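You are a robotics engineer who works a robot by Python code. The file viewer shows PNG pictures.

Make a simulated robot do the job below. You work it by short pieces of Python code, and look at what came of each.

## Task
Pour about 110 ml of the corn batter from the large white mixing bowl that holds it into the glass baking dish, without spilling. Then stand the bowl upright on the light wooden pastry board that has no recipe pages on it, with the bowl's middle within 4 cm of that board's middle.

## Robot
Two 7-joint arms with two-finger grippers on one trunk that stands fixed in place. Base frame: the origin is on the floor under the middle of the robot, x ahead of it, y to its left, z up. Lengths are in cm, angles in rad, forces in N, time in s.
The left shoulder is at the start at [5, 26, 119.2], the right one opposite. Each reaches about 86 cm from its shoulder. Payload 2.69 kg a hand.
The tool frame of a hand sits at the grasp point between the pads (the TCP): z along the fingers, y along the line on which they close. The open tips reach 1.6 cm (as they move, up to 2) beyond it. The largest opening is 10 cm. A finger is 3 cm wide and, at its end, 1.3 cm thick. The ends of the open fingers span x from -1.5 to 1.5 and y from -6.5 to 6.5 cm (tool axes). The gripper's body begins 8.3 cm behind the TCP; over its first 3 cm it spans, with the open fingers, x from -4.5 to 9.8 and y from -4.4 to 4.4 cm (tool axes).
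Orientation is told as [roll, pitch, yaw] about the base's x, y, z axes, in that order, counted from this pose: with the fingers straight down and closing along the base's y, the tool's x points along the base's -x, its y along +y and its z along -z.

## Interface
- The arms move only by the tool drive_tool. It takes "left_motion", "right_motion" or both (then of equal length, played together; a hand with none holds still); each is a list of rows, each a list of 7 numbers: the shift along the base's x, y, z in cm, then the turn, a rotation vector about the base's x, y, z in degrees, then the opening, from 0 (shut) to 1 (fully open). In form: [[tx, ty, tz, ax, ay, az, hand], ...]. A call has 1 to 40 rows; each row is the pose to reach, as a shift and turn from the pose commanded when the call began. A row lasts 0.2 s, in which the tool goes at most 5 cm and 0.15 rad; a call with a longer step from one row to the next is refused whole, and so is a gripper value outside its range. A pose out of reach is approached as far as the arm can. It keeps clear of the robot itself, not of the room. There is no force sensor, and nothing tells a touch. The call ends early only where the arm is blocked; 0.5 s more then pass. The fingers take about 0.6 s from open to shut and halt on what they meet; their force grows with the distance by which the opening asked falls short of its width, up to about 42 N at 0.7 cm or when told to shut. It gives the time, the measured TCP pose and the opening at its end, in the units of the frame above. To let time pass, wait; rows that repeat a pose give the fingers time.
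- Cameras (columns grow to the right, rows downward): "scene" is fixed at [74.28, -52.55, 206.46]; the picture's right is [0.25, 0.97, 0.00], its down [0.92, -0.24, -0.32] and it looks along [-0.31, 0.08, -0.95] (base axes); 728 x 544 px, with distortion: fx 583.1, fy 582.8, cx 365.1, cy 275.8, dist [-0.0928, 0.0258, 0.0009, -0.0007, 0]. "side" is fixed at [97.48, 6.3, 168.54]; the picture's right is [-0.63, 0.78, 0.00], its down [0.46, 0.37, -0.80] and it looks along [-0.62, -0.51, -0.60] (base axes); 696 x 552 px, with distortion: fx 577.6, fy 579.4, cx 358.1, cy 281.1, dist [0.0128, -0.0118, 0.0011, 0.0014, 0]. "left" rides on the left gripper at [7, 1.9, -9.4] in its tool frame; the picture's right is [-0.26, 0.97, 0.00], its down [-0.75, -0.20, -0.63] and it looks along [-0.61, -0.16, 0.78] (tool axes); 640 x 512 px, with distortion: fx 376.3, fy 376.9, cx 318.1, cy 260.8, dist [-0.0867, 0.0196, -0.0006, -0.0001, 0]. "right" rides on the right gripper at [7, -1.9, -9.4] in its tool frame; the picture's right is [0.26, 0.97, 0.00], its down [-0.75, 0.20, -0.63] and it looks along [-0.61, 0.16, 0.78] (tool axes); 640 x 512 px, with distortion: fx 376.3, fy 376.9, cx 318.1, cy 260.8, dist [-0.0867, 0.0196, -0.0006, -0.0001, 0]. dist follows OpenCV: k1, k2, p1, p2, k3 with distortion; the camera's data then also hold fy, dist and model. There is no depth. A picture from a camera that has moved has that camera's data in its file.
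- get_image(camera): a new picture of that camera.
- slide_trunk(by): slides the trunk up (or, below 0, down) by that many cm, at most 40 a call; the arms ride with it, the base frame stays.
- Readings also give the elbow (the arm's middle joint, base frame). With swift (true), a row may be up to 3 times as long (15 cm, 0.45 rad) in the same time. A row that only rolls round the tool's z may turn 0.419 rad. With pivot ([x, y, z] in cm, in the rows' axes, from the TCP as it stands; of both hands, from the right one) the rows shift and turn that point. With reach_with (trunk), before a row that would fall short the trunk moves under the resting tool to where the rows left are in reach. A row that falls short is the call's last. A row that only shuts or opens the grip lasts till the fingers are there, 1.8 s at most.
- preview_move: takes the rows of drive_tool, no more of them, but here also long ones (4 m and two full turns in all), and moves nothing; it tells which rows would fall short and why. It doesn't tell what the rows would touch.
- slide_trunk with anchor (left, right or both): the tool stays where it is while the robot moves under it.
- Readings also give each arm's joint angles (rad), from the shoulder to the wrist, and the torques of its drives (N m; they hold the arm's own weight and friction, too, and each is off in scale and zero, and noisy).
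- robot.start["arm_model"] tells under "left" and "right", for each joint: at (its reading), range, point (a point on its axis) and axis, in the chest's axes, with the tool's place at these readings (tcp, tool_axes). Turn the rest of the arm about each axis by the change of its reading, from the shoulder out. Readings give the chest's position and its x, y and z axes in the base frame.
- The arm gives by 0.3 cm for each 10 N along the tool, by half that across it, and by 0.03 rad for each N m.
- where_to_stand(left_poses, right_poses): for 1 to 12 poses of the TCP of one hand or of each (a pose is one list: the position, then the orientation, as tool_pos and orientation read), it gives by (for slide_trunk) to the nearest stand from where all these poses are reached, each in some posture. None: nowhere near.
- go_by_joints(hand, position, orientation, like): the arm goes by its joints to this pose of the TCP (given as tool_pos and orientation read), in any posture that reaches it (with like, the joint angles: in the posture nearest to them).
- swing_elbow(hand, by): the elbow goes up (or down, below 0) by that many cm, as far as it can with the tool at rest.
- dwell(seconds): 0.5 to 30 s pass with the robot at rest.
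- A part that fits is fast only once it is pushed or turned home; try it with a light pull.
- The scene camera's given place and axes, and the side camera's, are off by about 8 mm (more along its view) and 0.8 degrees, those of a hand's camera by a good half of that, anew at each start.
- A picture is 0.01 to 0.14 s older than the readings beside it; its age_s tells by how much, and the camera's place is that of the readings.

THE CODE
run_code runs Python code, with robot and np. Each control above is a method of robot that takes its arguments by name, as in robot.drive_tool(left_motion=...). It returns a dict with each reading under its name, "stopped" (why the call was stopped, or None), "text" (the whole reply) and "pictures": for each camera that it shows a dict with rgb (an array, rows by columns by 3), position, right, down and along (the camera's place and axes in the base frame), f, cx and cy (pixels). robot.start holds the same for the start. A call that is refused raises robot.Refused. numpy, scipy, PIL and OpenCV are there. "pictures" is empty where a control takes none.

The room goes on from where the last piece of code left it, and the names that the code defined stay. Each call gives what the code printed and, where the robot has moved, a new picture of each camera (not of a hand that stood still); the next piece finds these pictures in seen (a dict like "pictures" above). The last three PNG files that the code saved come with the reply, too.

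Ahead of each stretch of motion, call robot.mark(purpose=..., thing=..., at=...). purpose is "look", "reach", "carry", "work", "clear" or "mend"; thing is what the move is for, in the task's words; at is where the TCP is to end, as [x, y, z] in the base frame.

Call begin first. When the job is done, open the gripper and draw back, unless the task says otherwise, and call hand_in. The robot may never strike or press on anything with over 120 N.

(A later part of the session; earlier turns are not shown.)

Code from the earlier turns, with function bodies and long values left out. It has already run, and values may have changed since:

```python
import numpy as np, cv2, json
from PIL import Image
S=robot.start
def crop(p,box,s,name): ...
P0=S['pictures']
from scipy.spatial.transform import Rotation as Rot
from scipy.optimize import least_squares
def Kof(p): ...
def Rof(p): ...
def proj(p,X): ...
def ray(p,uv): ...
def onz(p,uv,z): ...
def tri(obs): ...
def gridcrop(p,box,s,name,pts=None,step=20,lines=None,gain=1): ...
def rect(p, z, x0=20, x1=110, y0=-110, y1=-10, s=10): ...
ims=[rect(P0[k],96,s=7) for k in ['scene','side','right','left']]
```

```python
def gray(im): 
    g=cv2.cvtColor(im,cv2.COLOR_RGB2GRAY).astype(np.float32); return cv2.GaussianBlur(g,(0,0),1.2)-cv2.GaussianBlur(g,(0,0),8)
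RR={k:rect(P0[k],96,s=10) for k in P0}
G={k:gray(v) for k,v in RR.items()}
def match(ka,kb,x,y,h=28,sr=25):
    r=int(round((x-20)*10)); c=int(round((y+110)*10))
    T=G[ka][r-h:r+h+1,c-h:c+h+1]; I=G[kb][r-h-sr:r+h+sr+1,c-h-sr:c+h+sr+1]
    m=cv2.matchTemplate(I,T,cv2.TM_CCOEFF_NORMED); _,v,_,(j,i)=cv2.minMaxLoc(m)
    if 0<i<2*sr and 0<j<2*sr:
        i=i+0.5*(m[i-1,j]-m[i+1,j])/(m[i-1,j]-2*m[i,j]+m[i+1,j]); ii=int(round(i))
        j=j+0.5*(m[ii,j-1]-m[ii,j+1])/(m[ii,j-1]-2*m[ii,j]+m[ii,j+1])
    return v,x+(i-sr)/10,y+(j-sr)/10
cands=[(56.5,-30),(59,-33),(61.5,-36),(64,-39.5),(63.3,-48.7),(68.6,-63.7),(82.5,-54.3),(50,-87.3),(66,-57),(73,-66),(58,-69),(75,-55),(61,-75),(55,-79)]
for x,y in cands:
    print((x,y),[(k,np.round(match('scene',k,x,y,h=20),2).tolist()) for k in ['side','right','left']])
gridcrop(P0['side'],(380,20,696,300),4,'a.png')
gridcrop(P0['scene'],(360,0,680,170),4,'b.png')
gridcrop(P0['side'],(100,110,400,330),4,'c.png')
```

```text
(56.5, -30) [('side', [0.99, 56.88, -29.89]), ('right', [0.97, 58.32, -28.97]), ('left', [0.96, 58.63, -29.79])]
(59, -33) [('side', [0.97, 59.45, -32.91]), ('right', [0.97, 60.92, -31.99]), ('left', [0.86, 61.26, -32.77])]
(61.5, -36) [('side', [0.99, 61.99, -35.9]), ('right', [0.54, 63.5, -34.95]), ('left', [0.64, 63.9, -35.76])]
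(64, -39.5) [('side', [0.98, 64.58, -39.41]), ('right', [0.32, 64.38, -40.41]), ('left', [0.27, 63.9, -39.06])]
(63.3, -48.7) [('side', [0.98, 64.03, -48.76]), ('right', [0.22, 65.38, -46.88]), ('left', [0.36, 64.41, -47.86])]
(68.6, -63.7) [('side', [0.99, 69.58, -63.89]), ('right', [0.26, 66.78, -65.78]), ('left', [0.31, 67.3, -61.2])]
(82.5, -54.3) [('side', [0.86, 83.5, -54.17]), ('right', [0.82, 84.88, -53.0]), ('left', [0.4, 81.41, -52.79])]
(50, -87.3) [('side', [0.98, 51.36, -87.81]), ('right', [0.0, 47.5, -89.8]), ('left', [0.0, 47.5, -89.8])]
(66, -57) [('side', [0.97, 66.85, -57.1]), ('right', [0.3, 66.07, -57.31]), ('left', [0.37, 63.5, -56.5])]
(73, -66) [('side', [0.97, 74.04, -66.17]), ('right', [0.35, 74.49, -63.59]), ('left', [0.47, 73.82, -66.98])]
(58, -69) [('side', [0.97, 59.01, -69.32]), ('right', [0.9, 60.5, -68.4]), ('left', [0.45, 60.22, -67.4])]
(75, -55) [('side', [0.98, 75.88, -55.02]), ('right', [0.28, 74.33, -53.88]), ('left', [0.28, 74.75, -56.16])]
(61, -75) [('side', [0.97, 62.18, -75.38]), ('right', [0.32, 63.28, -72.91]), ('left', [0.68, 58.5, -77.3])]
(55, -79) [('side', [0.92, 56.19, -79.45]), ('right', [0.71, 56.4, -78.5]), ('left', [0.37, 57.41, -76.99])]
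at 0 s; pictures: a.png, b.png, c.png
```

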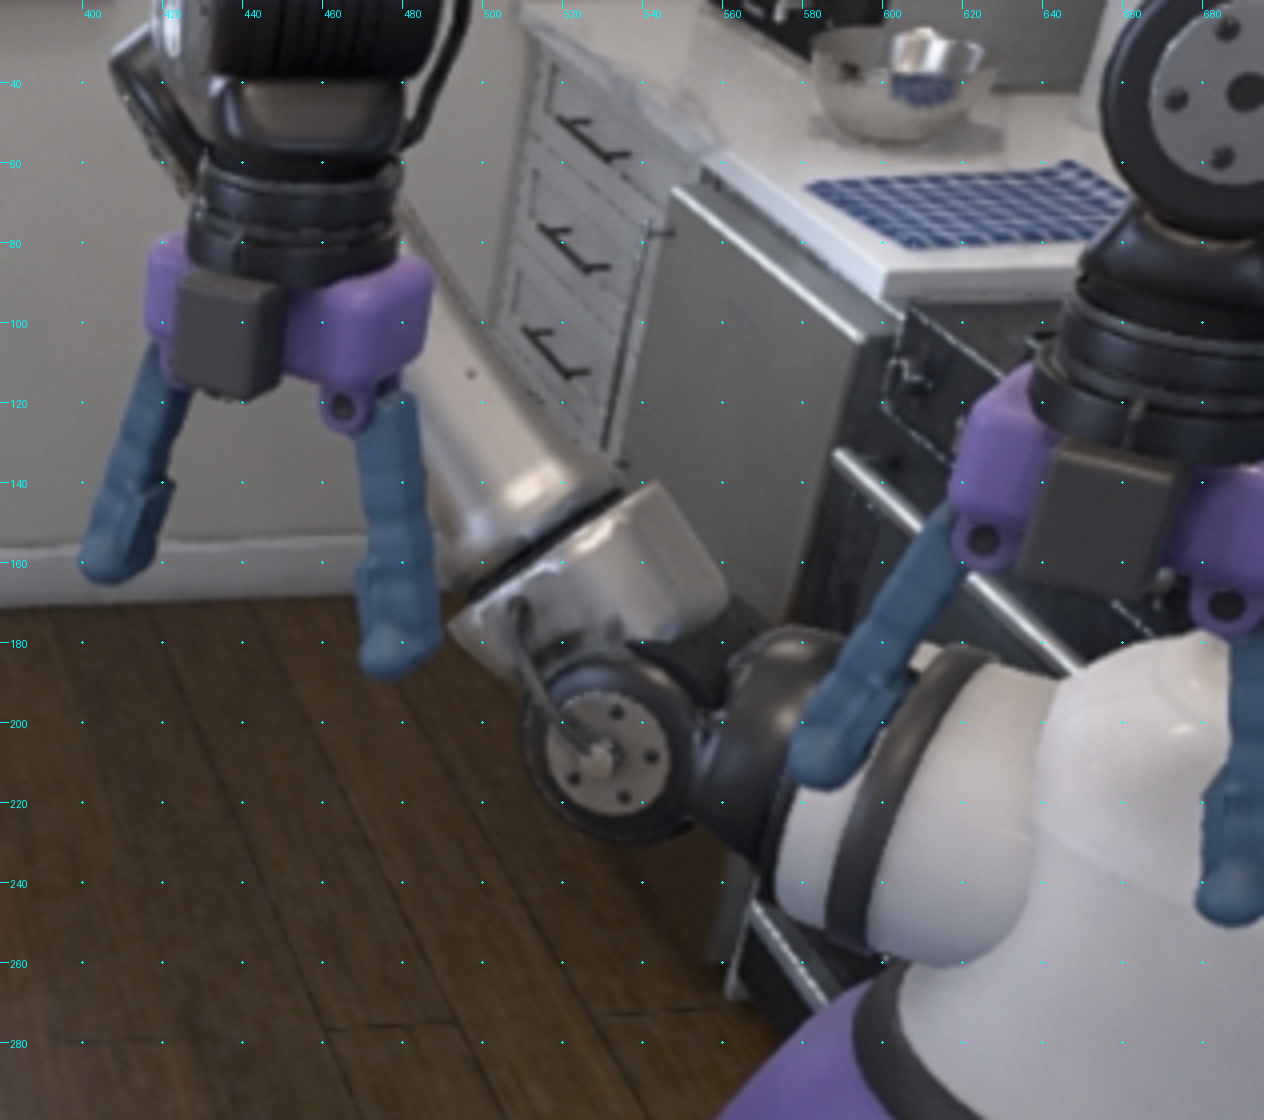

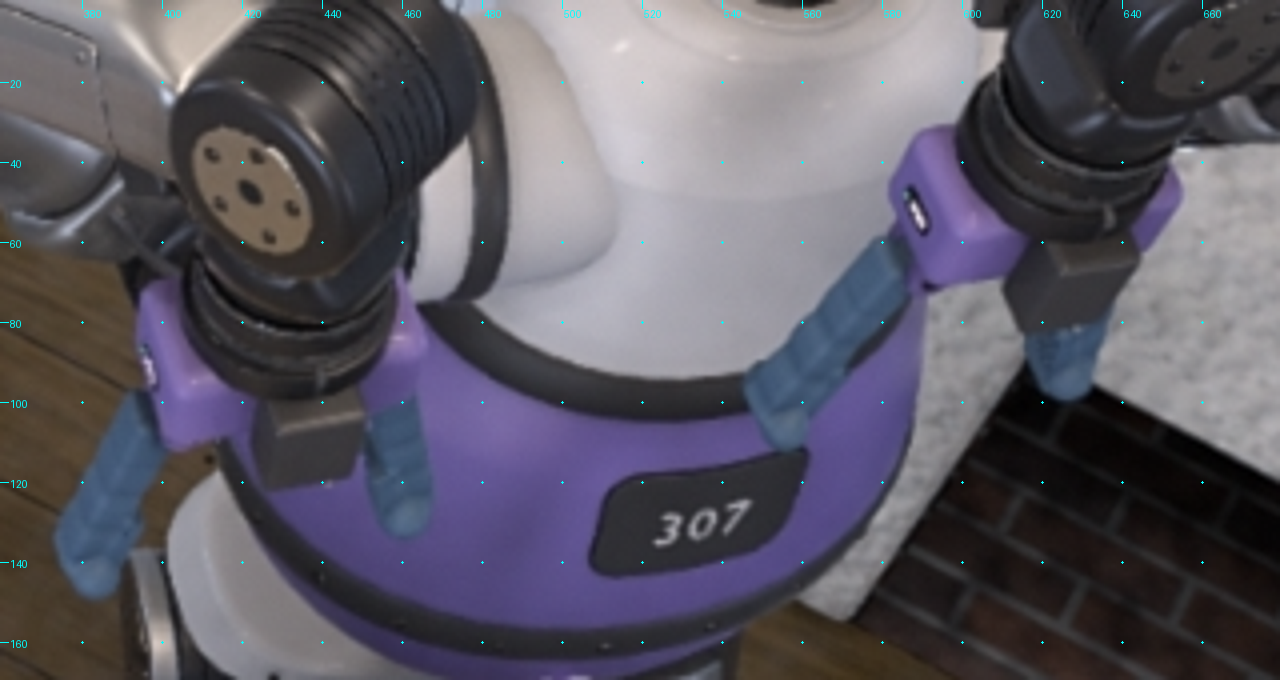

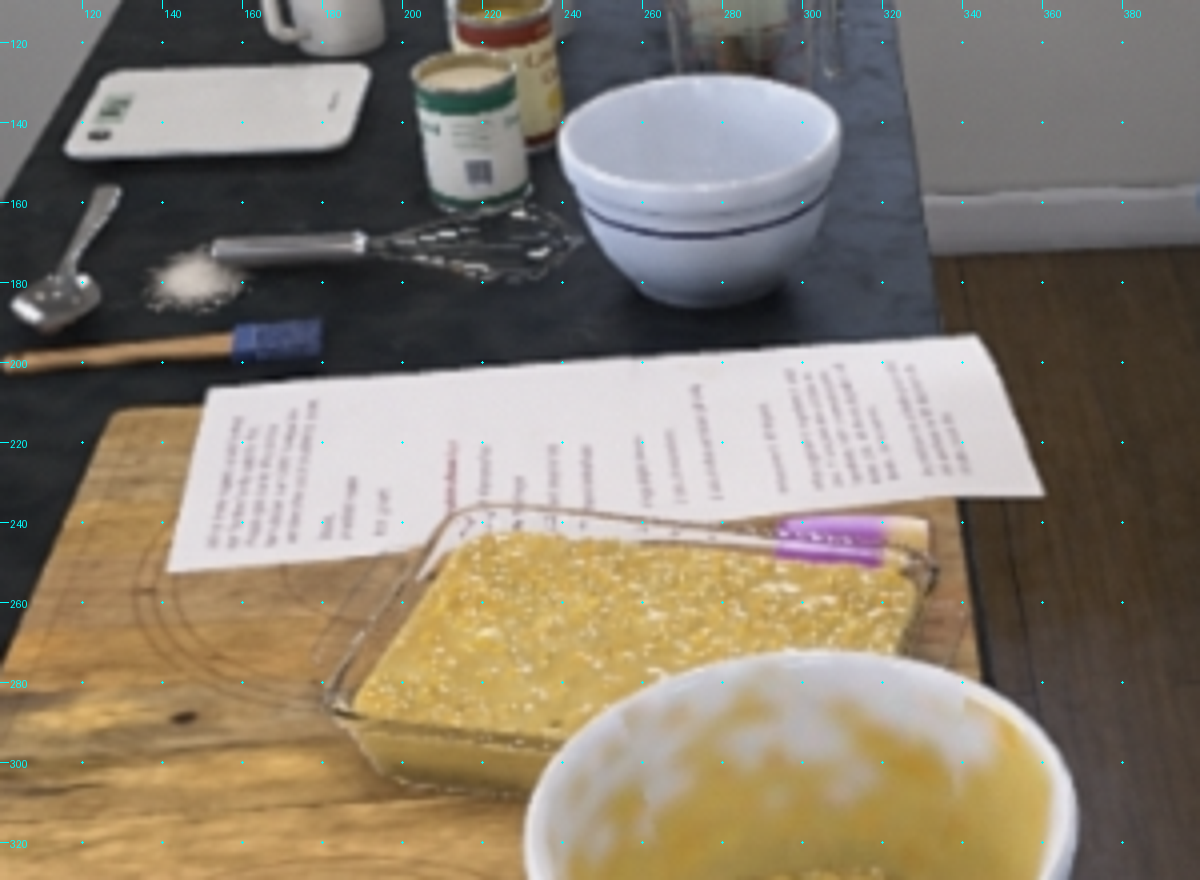

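```python
def adj(p,d):
    q=dict(p); R=Rof(p)@Rot.from_rotvec(d[3:]).as_matrix().T
    q['position']=np.array(p['position'])+d[:3]; q['right'],q['down'],q['along']=R; return q
cams=['scene','side','right','left']
pts=[] # (dict cam->uv, plane flag, sigma)
good={'right':[0,1,6,10],'left':[0,1]}
for i,(x,y) in enumerate(cands):
    o={'scene':proj(P0['scene'],[x,y,96])[0]}
    for k in ['side','right','left']:
        if k=='side' or i in good[k]:
            v,a,b=match('scene',k,x,y,h=20); o[k]=proj(P0[k],[a,b,96])[0]
    pts.append((o,1,0.5))
pts[6][0]['left']=np.array([174.5,380])
pts+= [({'scene':(222.5,160),'side':(360.5,233.3)},0,0.7),({'scene':(89.5,365),'side':(141.5,252.5)},0,0.7),({'scene':(141,125.7),'side':(343.5,193.2)},0,0.7),({'scene':(5.5,314.5),'side':(151,206.5)},0,0.7),
 ({'scene':(603,540),'right':(325,403),'left':(365,391.5)},0,1.0),
 ({'right':(157,350),'left':(204,391)},0,1.5),({'right':(379,388),'left':(413,358.5),'scene':(646.5,498)},0,1.5),({'right':(257,425),'left':(332,427.5)},0,1.5),
 ({'right':(322.5,175.5),'left':(273,184.5)},0,1.5),({'right':(376,254),'left':(344,233.5)},0,1.5)]
tipsobs=[('right',-1,{'scene':(383,143),'side':(406,159)}),('right',1,{'scene':(461,127.5),'side':(476.5,182)}),('left',-1,{'scene':(555.5,105.5),'side':(585.5,208.5)}),('left',1,{'scene':(625,93),'side':(688,241.5)})]
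for h,s,o in tipsobs: print(h,s,tri([(P0[k],np.array(v)) for k,v in o.items()]))
X0=np.array([tri([(P0[k],np.array(v)) for k,v in o.items()])[0] for o,_,_ in pts])
def res(v):
    C={k:adj(P0[k],v[6*i:6*i+6]) for i,k in enumerate(cams)}; zb=v[24]; ty,tz=v[25:27]; X=v[27:].reshape(-1,3); r=[]
    for i,k in enumerate(cams):
        sp,sa=(0.6,np.radians(.55)) if i<2 else (0.3,np.radians(.4))
        r+=list(v[6*i:6*i+3]/sp)+list(v[6*i+3:6*i+6]/sa)
    for (o,pl,sg),x in zip(pts,X):
        for k,uv in o.items(): r+=list((proj(C[k],x)[0]-uv)/sg)
        if pl: r.append((x[2]-zb)/0.03)
    for h,s,o in tipsobs:
        x=np.array(S[h+'_tool_pos'])+[0,s*ty,-tz]
        for k,uv in o.items(): r+=list((proj(C[k],x)[0]-uv)/1.5)
    r+=[(ty-5.8)/.3,(tz-0.8)/.4]
    return np.array(r)
sol=least_squares(res,np.r_[np.zeros(24),96,5.8,.8,X0.ravel()],loss='soft_l1')
v=sol.x; print(sol.cost,len(sol.fun)); print(np.round(v[:24].reshape(4,6)*[1,1,1,57.3,57.3,57.3],2),v[24:27]); print(np.round(v[27:].reshape(-1,3),2)); print(np.round(sol.fun[-18:],1))
cov=np.linalg.inv(sol.jac.T@sol.jac); print(np.sqrt(np.diag(cov))[24:33])
DC={k:v[6*i:6*i+6] for i,k in enumerate(cams)}
C0={k:adj(P0[k],DC[k]) for k in cams}; ZB=v[24]
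```

```text
right -1 (array([ 30.46722969, -38.58561304, 131.79320365]), [array([-0.4,  1. ]), array([ 0.9, -0.6])])
right 1 (array([ 30.71913004, -26.56313423, 131.88686167]), [array([-0.3,  0.6]), array([ 0.6, -0.4])])
left -1 (array([ 30.83061921, -11.55413296, 132.94540909]), [array([ 0.5, -0.7]), array([-0.9,  0.6])])
left 1 (array([ 30.98748329,   0.23409663, 132.85100619]), [array([ 1.2, -1.5]), array([-2.4,  1.3])])
10.027915229550576 170
[[-0.32 -0.24  0.21  0.79 -0.49  0.97]
 [-0.28 -0.12 -0.3   0.11  0.33 -0.03]
 [-0.64  0.07  0.13 -0.15 -0.08 -0.09]
 [-0.62 -0.03 -0.   -0.01  0.08 -0.12]] [97.23096949  5.9317645   0.99860526]
[[  56.93  -29.19   97.23]
 [  59.47  -32.13   97.23]
 [  61.96  -35.06   97.23]
 [  64.5   -38.49   97.23]
 [  63.97  -47.64   97.23]
 [  69.45  -62.4    97.23]
 [  83.07  -52.84   97.22]
 [  51.56  -85.9    97.23]
 [  66.76  -55.8    97.23]
 [  73.83  -64.6    97.23]
 [  59.08  -67.78   97.23]
 [  75.63  -53.7    97.23]
 [  62.17  -73.66   97.23]
 [  56.31  -77.68   97.23]
 [   6.17  -66.22   96.64]
 [  44.21  -97.9    97.36]
 [  -7.03  -82.67   96.28]
 [  30.53 -113.67   97.5 ]
 [  96.47  -13.24   98.03]
 [  91.94  -50.76   94.64]
 [  92.38   -1.56   94.7 ]
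 [ 117.76  -25.79   94.35]
 [  58.24  -24.06   67.38]
 [  66.48  -10.31   80.35]]
[-0.1 -0.6  0.5  0.  -1.  -0.3  0.3  0.1 -0.4 -0.3 -0.   0.2  0.2 -0.5
 -0.1  0.1  0.4  0.5]
[0.3828334  0.08348507 0.30675786 0.25488109 0.18172683 0.38268955
 0.25770056 0.19449746 0.38276056]
at 0 s; pictures: none, as the robot has not moved
```

```python
from scipy.ndimage import map_coordinates, gaussian_filter1d
def circ(c,r,z,n=360,a0=0,a1=360):
    a=np.radians(np.linspace(a0,a1,n)); return np.c_[c[0]+r*np.cos(a),c[1]+r*np.sin(a),np.full(n,z)]
def edge_radial(p,c,angs,r0,r1,chan,sign):
    im=chan(p['rgb'].astype(float)); out=[]
    for a in np.radians(angs):
        r=np.arange(r0,r1,0.1); u=c[0]+r*np.cos(a); w=c[1]+r*np.sin(a)
        g=gaussian_filter1d(map_coordinates(im,[w,u],order=1),5,order=1)*sign
        i=np.argmax(g); out.append((u[i],w[i]))
    return np.array(out)
blue=lambda im:im[...,2]
Esc=edge_radial(P0['scene'],(361,305),np.arange(0,360,6),57,68,blue,-1)
Esd=edge_radial(P0['side'],(300,325),np.arange(0,360,5),45,78,blue,-1)
Ert=edge_radial(P0['right'],(152,202),np.r_[np.arange(-200,85,5)],85,120,blue,-1)
gridcrop(P0['scene'],(285,230,440,380),7,'a.png',pts=Esc,step=10)
gridcrop(P0['side'],(220,260,380,405),7,'b.png',pts=Esd,step=10)
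gridcrop(P0['right'],(30,95,275,305),5,'c.png',pts=Ert,step=10)
```

```text
at 0 s; pictures: a.png, b.png, c.png
```

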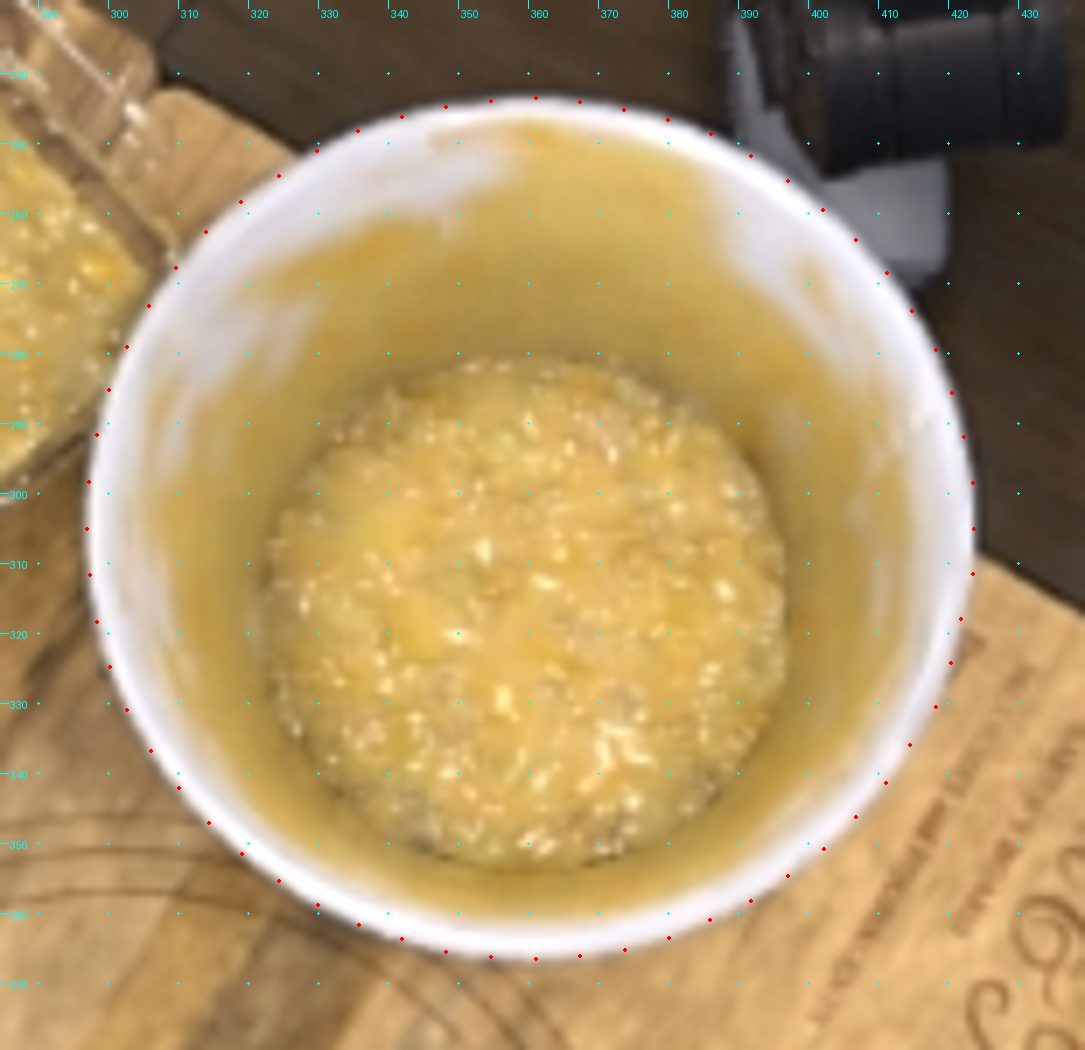

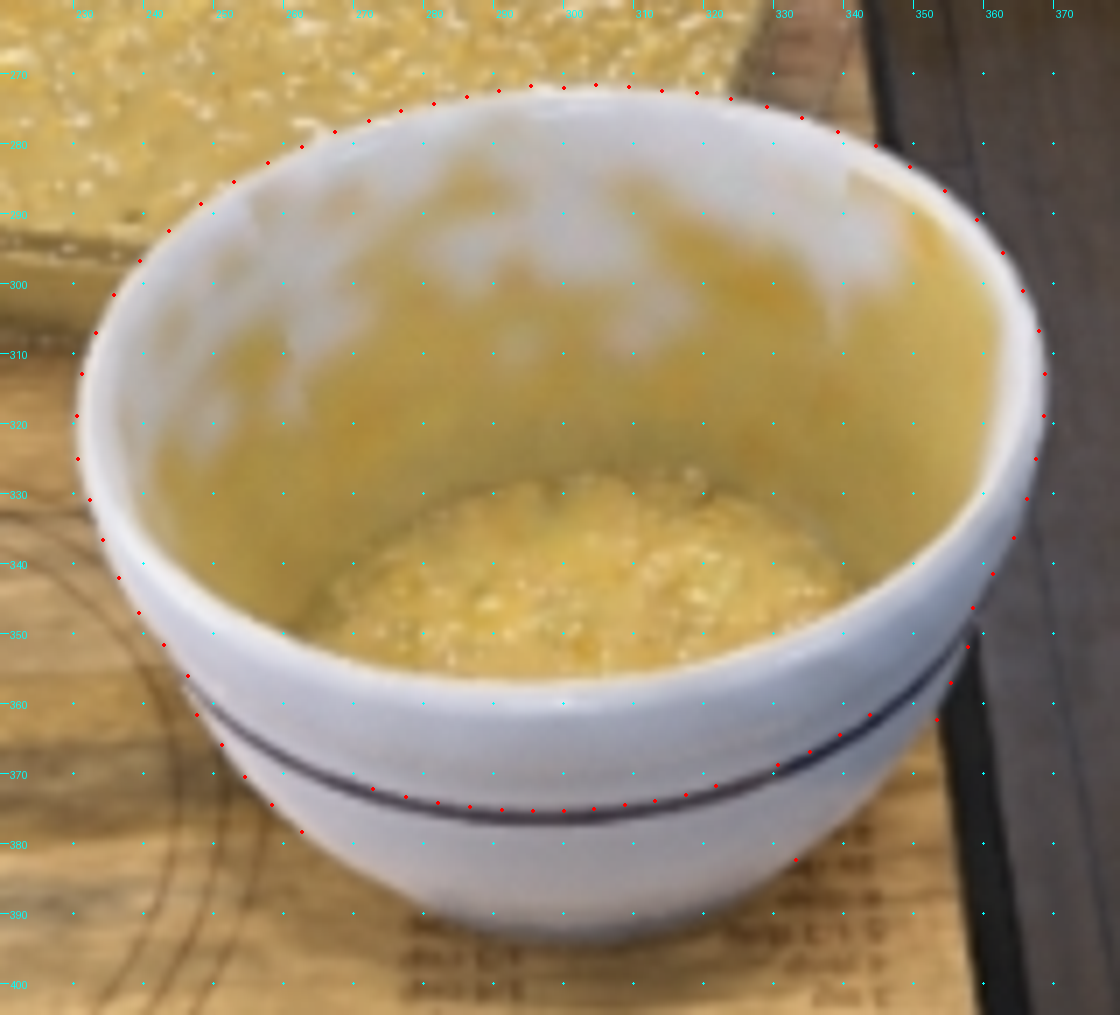

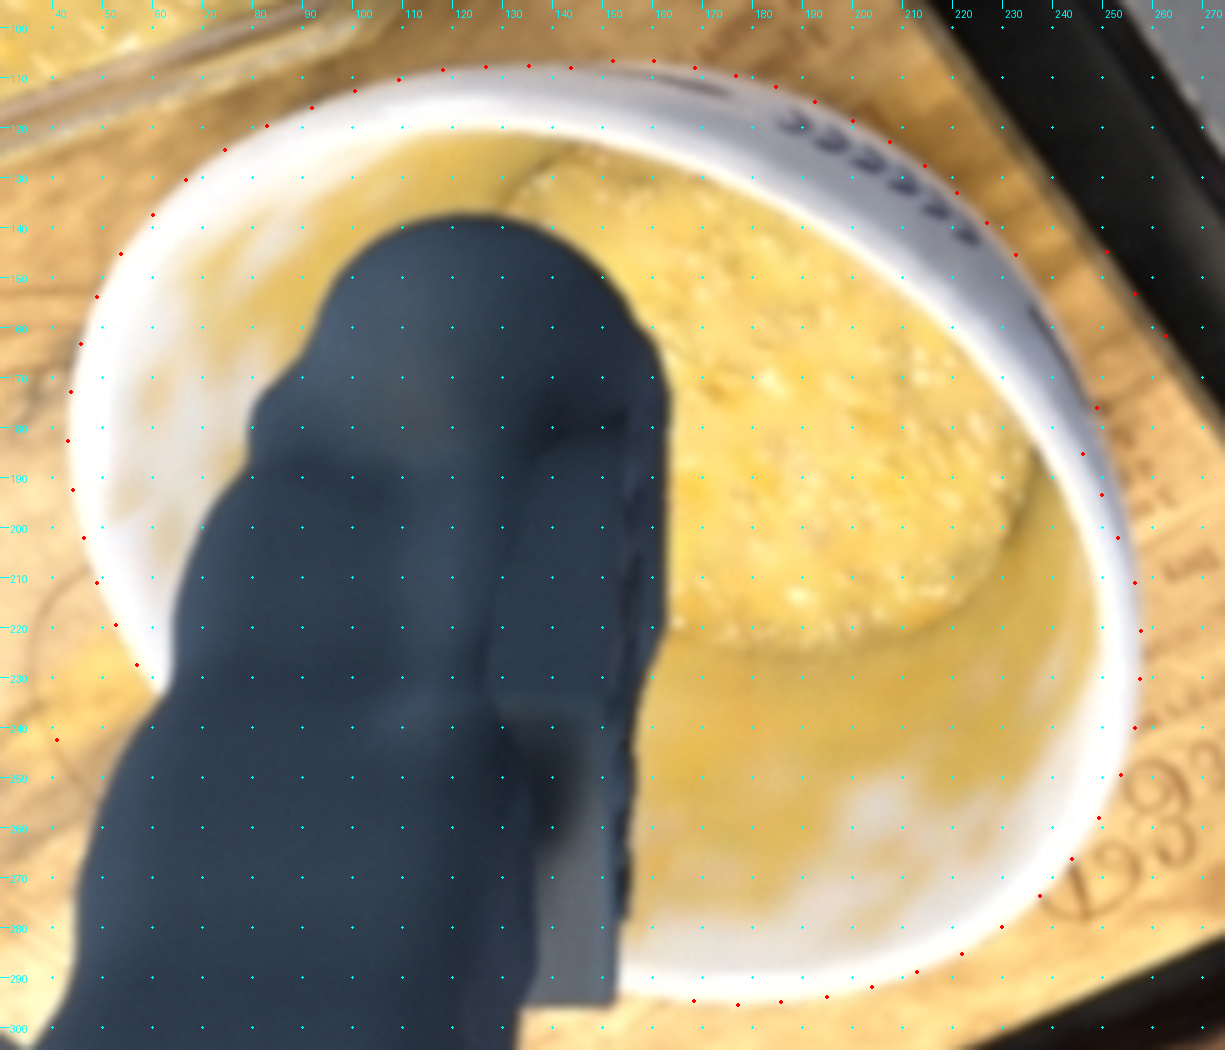

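```python
def raycirc(p,uv,c,r,z):
    # signed min distance from rays to circle (positive: ray passes outside the circle)
    d=ray(p,uv); Pc=circ(c,r,z,1440)-p['position']
    t=d@Pc.T; D2=(Pc**2).sum(1)[None]-t**2; D=np.sqrt(np.maximum(D2.min(1),0))
    q=onz(p,uv,z); return D*np.sign(np.hypot(q[:,0]-c[0],q[:,1]-c[1])-r)
def raycirc(p,uv,c,r,z):
    d=ray(p,uv); q=onz(p,uv,z); a=np.arctan2(q[:,1]-c[1],q[:,0]-c[0])
    for it in range(15):
        X=np.c_[c[0]+r*np.cos(a),c[1]+r*np.sin(a),np.full(len(a),z)]-p['position']; T=np.c_[-r*np.sin(a),r*np.cos(a),0*a]
        e=X-d*(X*d).sum(1)[:,None]; Tp=T-d*(T*d).sum(1)[:,None]
        a=a-0.7*(e*Tp).sum(1)/(Tp*Tp).sum(1)
    return np.linalg.norm(e,axis=1)*np.sign(np.hypot(q[:,0]-c[0],q[:,1]-c[1])-r)
sd_out=Esd[(Esd[:,1]<326)]
rt_out=Ert[((Ert[:,0]<95)&(Ert[:,1]<230))|((Ert[:,1]>235)&(Ert[:,0]>160))]
Esd_in=edge_radial(P0['side'],(300,310),np.arange(35,150,5),42,66,blue,1)
Ert_in=edge_radial(P0['right'],(152,202),np.arange(-110,0,5),66,98,blue,1)
def res(v):
    c=v[:2];r,z,t=v[2:5]
    return np.r_[raycirc(C0['scene'],Esc,c,r,z)-t,raycirc(C0['side'],sd_out,c,r,z)-t,raycirc(C0['right'],rt_out,c,r,z)-t,raycirc(C0['side'],Esd_in,c,r,z)+t,raycirc(C0['right'],Ert_in,c,r,z)+t]
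s=least_squares(res,[47,-45,10,110,.4],loss='soft_l1',f_scale=.05); print(s.x,np.std(s.fun)); print(np.round(s.fun,2))
BC=s.x[:2];RC,ZR,TR=s.x[2:]
stripe=np.array([(250,361.5),(260,368.3),(270,372.6),(280,375.2),(290,376.3),(300,376.5),(310,375.4),(320,373.2),(330,369.8),(340,364.7),(350,357.7)])
s2=least_squares(lambda v:raycirc(C0['side'],stripe,BC,v[0],v[1]),[10,106]); print('stripe',s2.x,s2.fun.round(2))
bs=np.array([(360,280.5),(340,286),(322,316),(328,337),(345,350.5),(360,353.5),(372,352),(388,340),(397,317),(392,295),(380,285.5)])
bd=np.array([(263,347),(272,338),(283,332),(300,328),(320,329),(335,336),(341,343)])
br=np.array([(131,134),(138,127.5),(145,124),(236,187),(233,200),(225,213),(210,221.5),(190,224.5),(170,222.5)])
s3=least_squares(lambda v:np.r_[raycirc(C0['scene'],bs,v[2:],v[0],v[1]),raycirc(C0['side'],bd,v[2:],v[0],v[1]),raycirc(C0['right'],br,v[2:],v[0],v[1])],[7,100,*BC]); print('batter',s3.x,s3.fun.round(2))
# outer silhouette -> lines in (r,z)
sil=np.array([(234.3,336.5),(236.5,342),(239.4,347),(243,351.6),(247.6,361.7),(251,366),(254.5,370.5),(258.3,374.4),(262.6,378.3),(270,383.5),(280,389),(290,392.7),(300,394),(310,393),(320,389.8),(333,382.3),(342,375),(350,366.5),(355.5,357),(358.5,346.3),(361.4,341.5),(364.3,336.3),(366.2,330.8)])
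d=ray(C0['side'],sil); zs=np.arange(96.5,112,0.5)
for z in zs:
    q=onz(C0['side'],sil,z); rr=np.hypot(*(q[:,:2]-BC).T); print(z,round(rr[:13].min(),2),round(rr[12:].min(),2))
```

```text
[ 47.36771742 -45.71197435  10.60949657 109.42438041   0.39650893] 0.0551304186399266
[-0.03  0.   -0.11 -0.05  0.   -0.11 -0.07 -0.07 -0.04 -0.08 -0.03 -0.06
  0.    0.01 -0.    0.01 -0.01  0.02 -0.03 -0.01 -0.04 -0.05 -0.04 -0.06
 -0.07 -0.03  0.   -0.03 -0.02 -0.05 -0.04 -0.03 -0.01 -0.    0.02  0.03
  0.02  0.06  0.02 -0.01  0.04  0.07  0.04  0.04  0.04  0.07  0.03  0.01
  0.06  0.1   0.04  0.   -0.05 -0.01  0.02 -0.01  0.06  0.   -0.    0.01
  0.13 -0.05 -0.08 -0.07 -0.05 -0.01 -0.01 -0.01  0.   -0.   -0.02 -0.04
 -0.02 -0.03 -0.02 -0.05 -0.02 -0.    0.03 -0.07  0.   -0.03 -0.07 -0.02
 -0.02 -0.03 -0.04 -0.07  0.01 -0.03 -0.    0.   -0.03 -0.06 -0.02 -0.01
  0.05  0.15  0.15  0.15  0.14  0.16  0.16  0.14  0.11  0.1   0.09  0.04
  0.06  0.06  0.08  0.07 -0.01 -0.02 -0.05 -0.05  0.01  0.02  0.06  0.04
  0.06  0.07  0.06  0.11  0.06  0.07  0.06  0.06  0.07  0.03  0.04  0.05
  0.04  0.05  0.02  0.03  0.01  0.04  0.01  0.03  0.06  0.04  0.06  0.04
  0.05  0.01 -0.03  0.01  0.01  0.01 -0.01  0.   -0.02 -0.02 -0.02 -0.02
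 -0.03 -0.05 -0.06 -0.05 -0.07 -0.07 -0.07 -0.04 -0.04 -0.06 -0.06 -0.05
 -0.06 -0.04]
stripe [ 10.11980567 105.46057906] [ 0.02  0.02  0.03  0.04  0.01  0.02 -0.   -0.02 -0.03 -0.06 -0.02]
batter [  7.13080964 100.17732693  47.30508811 -45.71642936] [-0.04 -0.05 -0.01  0.01 -0.04 -0.04  0.04 -0.19 -0.13  0.29  0.07  0.15
  0.01 -0.06 -0.11 -0.03 -0.03 -0.11  0.03  0.05  0.01 -0.03  0.    0.11
  0.   -0.07  0.11]
96.5 5.37 5.32
97.0 5.83 5.76
97.5 6.27 6.18
98.0 6.63 6.61
98.5 6.99 6.97
99.0 7.36 7.32
99.5 7.67 7.68
100.0 7.98 8.05
100.5 8.31 8.34
101.0 8.57 8.65
101.5 8.82 8.96
102.0 9.06 9.2
102.5 9.25 9.35
103.0 9.43 9.43
103.5 9.63 9.49
104.0 9.75 9.58
104.5 9.8 9.7
105.0 9.89 9.85
105.5 10.01 10.02
106.0 10.16 10.22
106.5 10.33 10.44
107.0 10.53 10.63
107.5 10.7 10.8
108.0 10.77 10.91
108.5 10.85 11.05
109.0 10.97 11.22
109.5 11.11 11.42
110.0 11.28 11.63
110.5 11.48 11.88
111.0 11.7 12.14
111.5 11.95 12.43
at 0 s; pictures: none, as the robot has not moved
```

```python
def fitline(P):
    c=P.mean(0); u,s_,vt=np.linalg.svd(P-c); return c,vt[0]
# board edges from scene & side
e1=onz(C0['scene'],[(311,242),(326,251.5),(425,309),(477,339)],ZB)[:,:2]
e2=onz(C0['scene'],[(479,350),(440,419),(370,543)],ZB)[:,:2]
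e3=onz(C0['scene'],[(158,466),(210,502),(270,543)],ZB)[:,:2]
e4=onz(C0['scene'],[(159,455),(200,400),(220,373)],ZB)[:,:2]
print(e1,e2,e3,e4,sep='\n')
cs=onz(C0['side'],[(79,317),(369,475),(-3,507)],ZB); print(cs)
cc=onz(C0['scene'],[(307,240),(481.5,342),(154,463)],ZB); print(cc)
print('mid',(cc[1]+cc[2])/2,(cs[0]+cs[1])/2,(cc[0]+cs[2])/2)
# dish
for nm,a,b in [('rim SW',(206,363),(182,287.5)),('rim W',(149.5,294),(215,236.5)),('rim N',(251,211),(333,251)),('speck',(245.5,318),(238,290.3)),('batter W',(157,296),(216,244)),('batter SW',(206,356),(189,286))]:
    print(nm,tri([(C0['scene'],np.array(a)),(C0['side'],np.array(b))]))
print(tri([(C0['scene'],np.array((301,268))),(C0['right'],np.array((88,61)))]))
print(onz(C0['scene'],[(146,296),(251,206),(313,268),(206,368)],102))
print(onz(C0['scene'],[(154,296),(252,214),(307,269),(207,360)],100.5))
im=rect(C0['scene'],101.5,x0=10,x1=95,y0=-105,y1=-20,s=13); Image.fromarray(im).save('a.png')
im=rect(C0['side'],101.5,x0=10,x1=95,y0=-105,y1=-20,s=13); Image.fromarray(im).save('b.png')
```

```text
[[ 29.27868111 -51.5549718 ]
 [ 31.97469362 -49.0438306 ]
 [ 48.06382553 -32.83318791]
 [ 56.15424478 -24.62489153]]
[[ 58.30391947 -24.86960571]
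 [ 69.00647182 -35.64591041]
 [ 86.75036849 -53.22028761]]
[[ 65.4728959  -87.4939086 ]
 [ 73.65215466 -79.26860081]
 [ 82.73907067 -70.18171921]]
[[ 63.59405419 -87.04211112]
 [ 55.43068102 -78.14612611]
 [ 51.28700037 -73.67367688]]
[[ 64.59530947 -88.15635599  97.23096949]
 [ 57.06725489 -23.8445134   97.23096949]
 [ 92.70738986 -59.75354201  97.23096949]]
[[ 28.66809804 -52.25306955  97.23096949]
 [ 56.92242974 -23.9452256   97.23096949]
 [ 64.79297034 -88.13699069  97.23096949]]
mid [ 60.85770004 -56.04110814  97.23096949] [ 60.83128218 -56.0004347   97.23096949] [ 60.68774395 -56.00330578  97.23096949]
rim SW (array([ 49.82061358, -74.94855691, 101.89548206]), [array([ 0.1, -0.4]), array([-0.4,  0.1])])
rim W (array([ 34.77334557, -83.20368096, 102.75963518]), [array([ 0.1, -0.3]), array([-0.2,  0.1])])
rim N (array([ 21.44838701, -61.73650832, 101.16899009]), [array([ 0.4, -1.1]), array([-1. ,  0.5])])
speck (array([ 43.10519918, -66.60979532, 101.34516631]), [array([-0.1,  0.2]), array([ 0.2, -0.1])])
batter W (array([ 35.23597237, -82.28120521, 101.56313724]), [array([-0.2,  0.8]), array([ 0.7, -0.3])])
batter SW (array([ 48.41331827, -74.82114733, 101.47867046]), [array([ 0.2, -0.6]), array([-0.6,  0.2])])
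(array([ 35.66711237, -54.7964253 , 101.64657021]), [array([-1.5, -0.7]), array([2.9, 2.3])])
[[ 34.77410696 -84.14683847 102.        ]
 [ 21.0067904  -61.5986837  102.        ]
 [ 36.52016862 -52.3235483  102.        ]
 [ 50.8100577  -75.09598816 102.        ]]
[[ 34.56565078 -83.08259716 100.5       ]
 [ 22.0299633  -61.82723264 100.5       ]
 [ 35.91950736 -53.48386428 100.5       ]
 [ 49.05484577 -75.00545376 100.5       ]]
at 0 s; pictures: a.png, b.png
```

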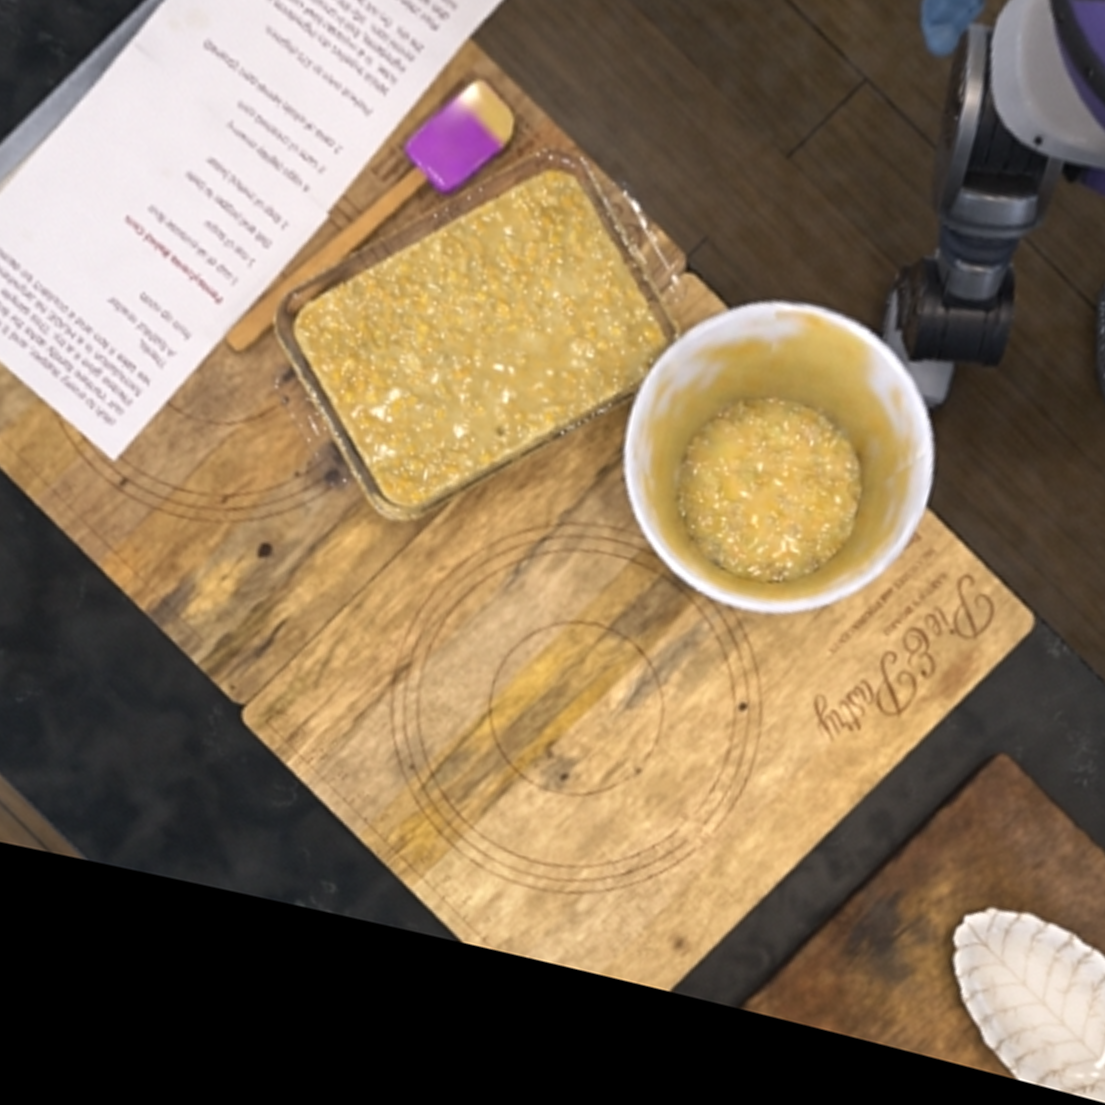

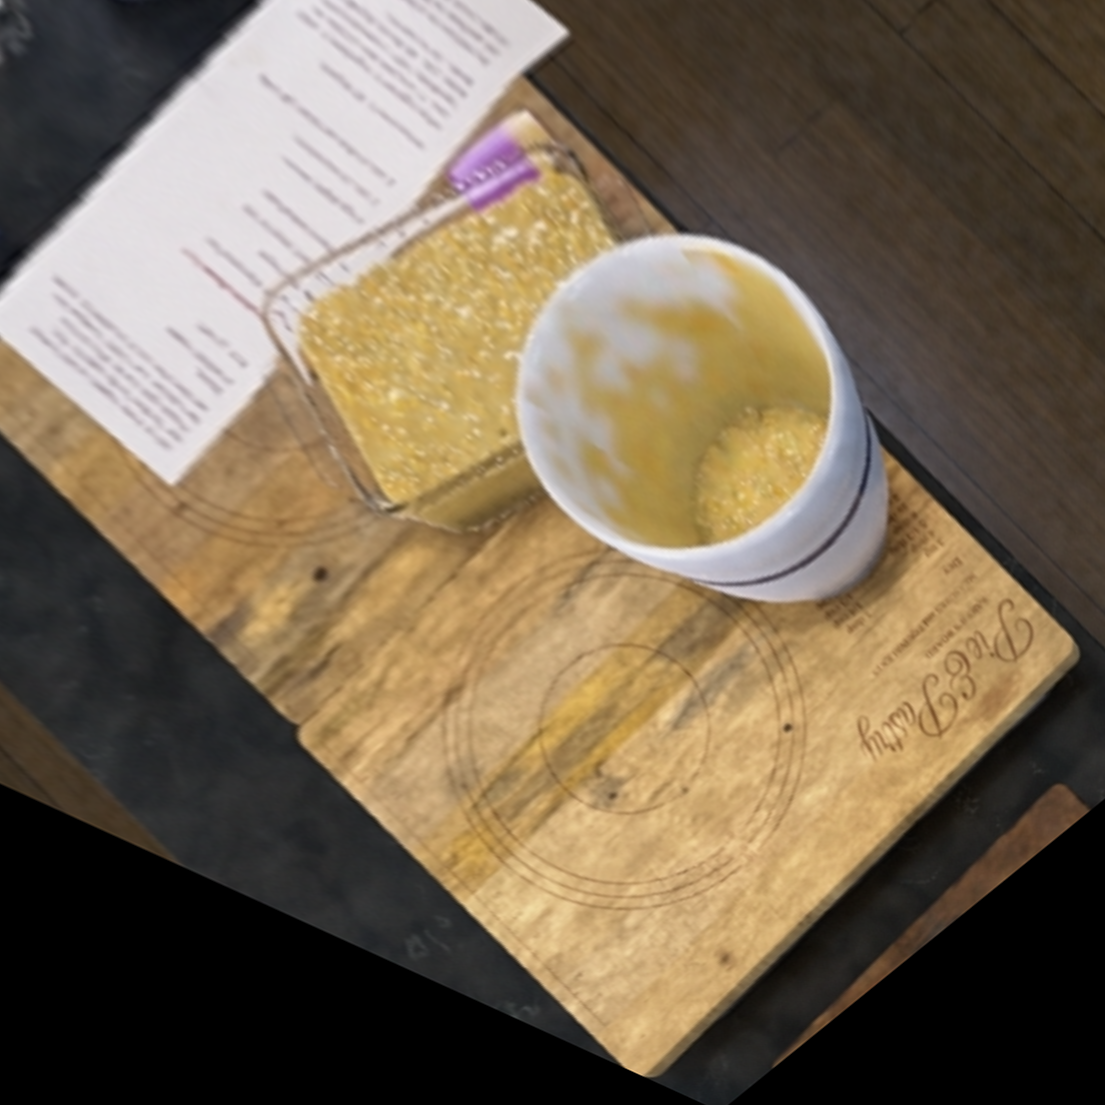

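```python
R0=np.diag([-1.,1,-1])
def Rtool(o): return Rot.from_euler('xyz',o).as_matrix()@R0
def ori(R): return Rot.from_matrix(R@R0).as_euler('xyz')
def tool_of(rd,h='right'): return np.array(rd[h+'_tool_pos'],float),Rtool(rd[h+'_orientation'])
t,R=tool_of(S,'left')
for uv in [(158,303),(193,346),(163,250),(197,290)]:
    d=ray(P0['left'],uv)[0]@R; o=(P0['left']['position']-t)@R
    print(uv,[ (np.round(o+d*(x-o[0])/d[0],2)) for x in (-1.3,1.3)])
AM=S['arm_model']['right']
def fk(q,chest=np.array([0.0,0.0,119.2])):
    Rr=np.eye(3);tt=np.zeros(3); J=[]
    for i in range(7):
        a=np.array(AM['axis'][i]);a=a/np.linalg.norm(a);p=np.array(AM['point'][i]); J.append(Rr@p+tt+chest)
        Ri=Rot.from_rotvec(a*(q[i]-AM['at'][i])).as_matrix(); tt=Rr@(p-Ri@p)+tt; Rr=Rr@Ri
    return Rr@np.array(AM['tcp'])+tt+chest,Rr@np.array(AM['tool_axes']).T,np.array(J)
def Rz(a): return Rot.from_euler('z',a,degrees=True).as_matrix()
def Rx(a): return Rot.from_euler('x',a,degrees=True).as_matrix()
AL=15
g_p=np.array([0,-10.25,109.8-2.3-ZB]); g_R=Rx(AL)@R0
LIP=np.array([0,10.6,12.6])
def bowlR(yaw,tilt): return Rz(yaw)@Rx(-tilt)
def tool_from_bowl(pb,Rb): return pb+Rb@g_p,Rb@g_R
def tool_from_lip(lip,yaw,tilt):
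    Rb=bowlR(yaw,tilt); return tool_from_bowl(np.array(lip)-Rb@LIP,Rb)
def rows_from(poses,t0,Rt0,ops):
    if np.isscalar(ops): ops=[ops]*len(poses)
    return [[*map(float,p-t0),*map(float,np.degrees(Rot.from_matrix(R@Rt0.T).as_rotvec())),float(o)] for (p,R),o in zip(poses,ops)]
t0,Rt0=tool_of(S)
for yaw,yp in [(0,0),(-20,0),(-20,-20),(-30,10),(-50,-30)]:
    B=np.r_[BC,ZB]
    poses=[tool_from_bowl(B+[0,0,6],bowlR(yaw,0)),tool_from_bowl(B,bowlR(yaw,0)),tool_from_bowl(B+[0,0,8],bowlR(yaw,0)),tool_from_lip([37,-56,114],yp,25),tool_from_lip([35.4,-68,109],yp,50),tool_from_lip([35.4,-68.5,107],yp,75),tool_from_lip([35.4,-68,109],yp,50),tool_from_lip([45,-55,114],-30,20),tool_from_bowl(np.array([60.8,-56,ZB+6]),bowlR(-55,0)),tool_from_bowl(np.array([60.8,-56,ZB]),bowlR(-55,0))]
    print(yaw,yp,robot.preview_move(right_motion=rows_from(poses,t0,Rt0,.5))['text'])
```

```text
(158, 303) [array([-1.3 , -6.74,  0.4 ]), array([ 1.3 , -4.04, -2.74])]
(193, 346) [array([-1.3 , -4.56, -2.04]), array([ 1.3 , -2.55, -4.41])]
(163, 250) [array([-1.3 , -7.85,  4.09]), array([ 1.3 , -4.8 , -0.23])]
(197, 290) [array([-1.3 , -5.16,  0.7 ]), array([ 1.3 , -2.96, -2.54])]
0 0 right hand would fall short: row 1, 2, 3, 4, 5, 6, 7, 8 (row 1: joint 1, 7 at its end (1 is at the shoulder); short by 4.2 cm and 0.035 rad; another posture of the arm reaches the last pose; with reach_with the robot looks for a place from which the rows are in reach)
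-20 0 right hand would fall short: row 4, 5, 6, 7, 8 (row 4: joint 7 at its end (1 is at the shoulder); short by 15.3 cm and 0.384 rad; another posture of the arm reaches the last pose; with reach_with the robot looks for a place from which the rows are in reach)
-20 -20 right hand would fall short: row 4, 5, 6, 7, 8 (row 4: joint 6, 7 at its end (1 is at the shoulder); short by 10.5 cm and 0.192 rad; another posture of the arm reaches the last pose; with reach_with the robot looks for a place from which the rows are in reach)
-30 10 right hand would fall short: row 4, 5, 6, 7, 8 (row 4: joint 7 at its end (1 is at the shoulder); short by 13.8 cm and 0.524 rad; another posture of the arm reaches the last pose; with reach_with the robot looks for a place from which the rows are in reach)
-50 -30 right hand would fall short: row 4, 5, 6, 7, 8 (row 4: joint 6, 7 at its end (1 is at the shoulder); short by 1.1 cm and 0.035 rad; another posture of the arm reaches the last pose; with reach_with the robot looks for a place from which the rows are in reach)
at 0 s; pictures: scene, side
```

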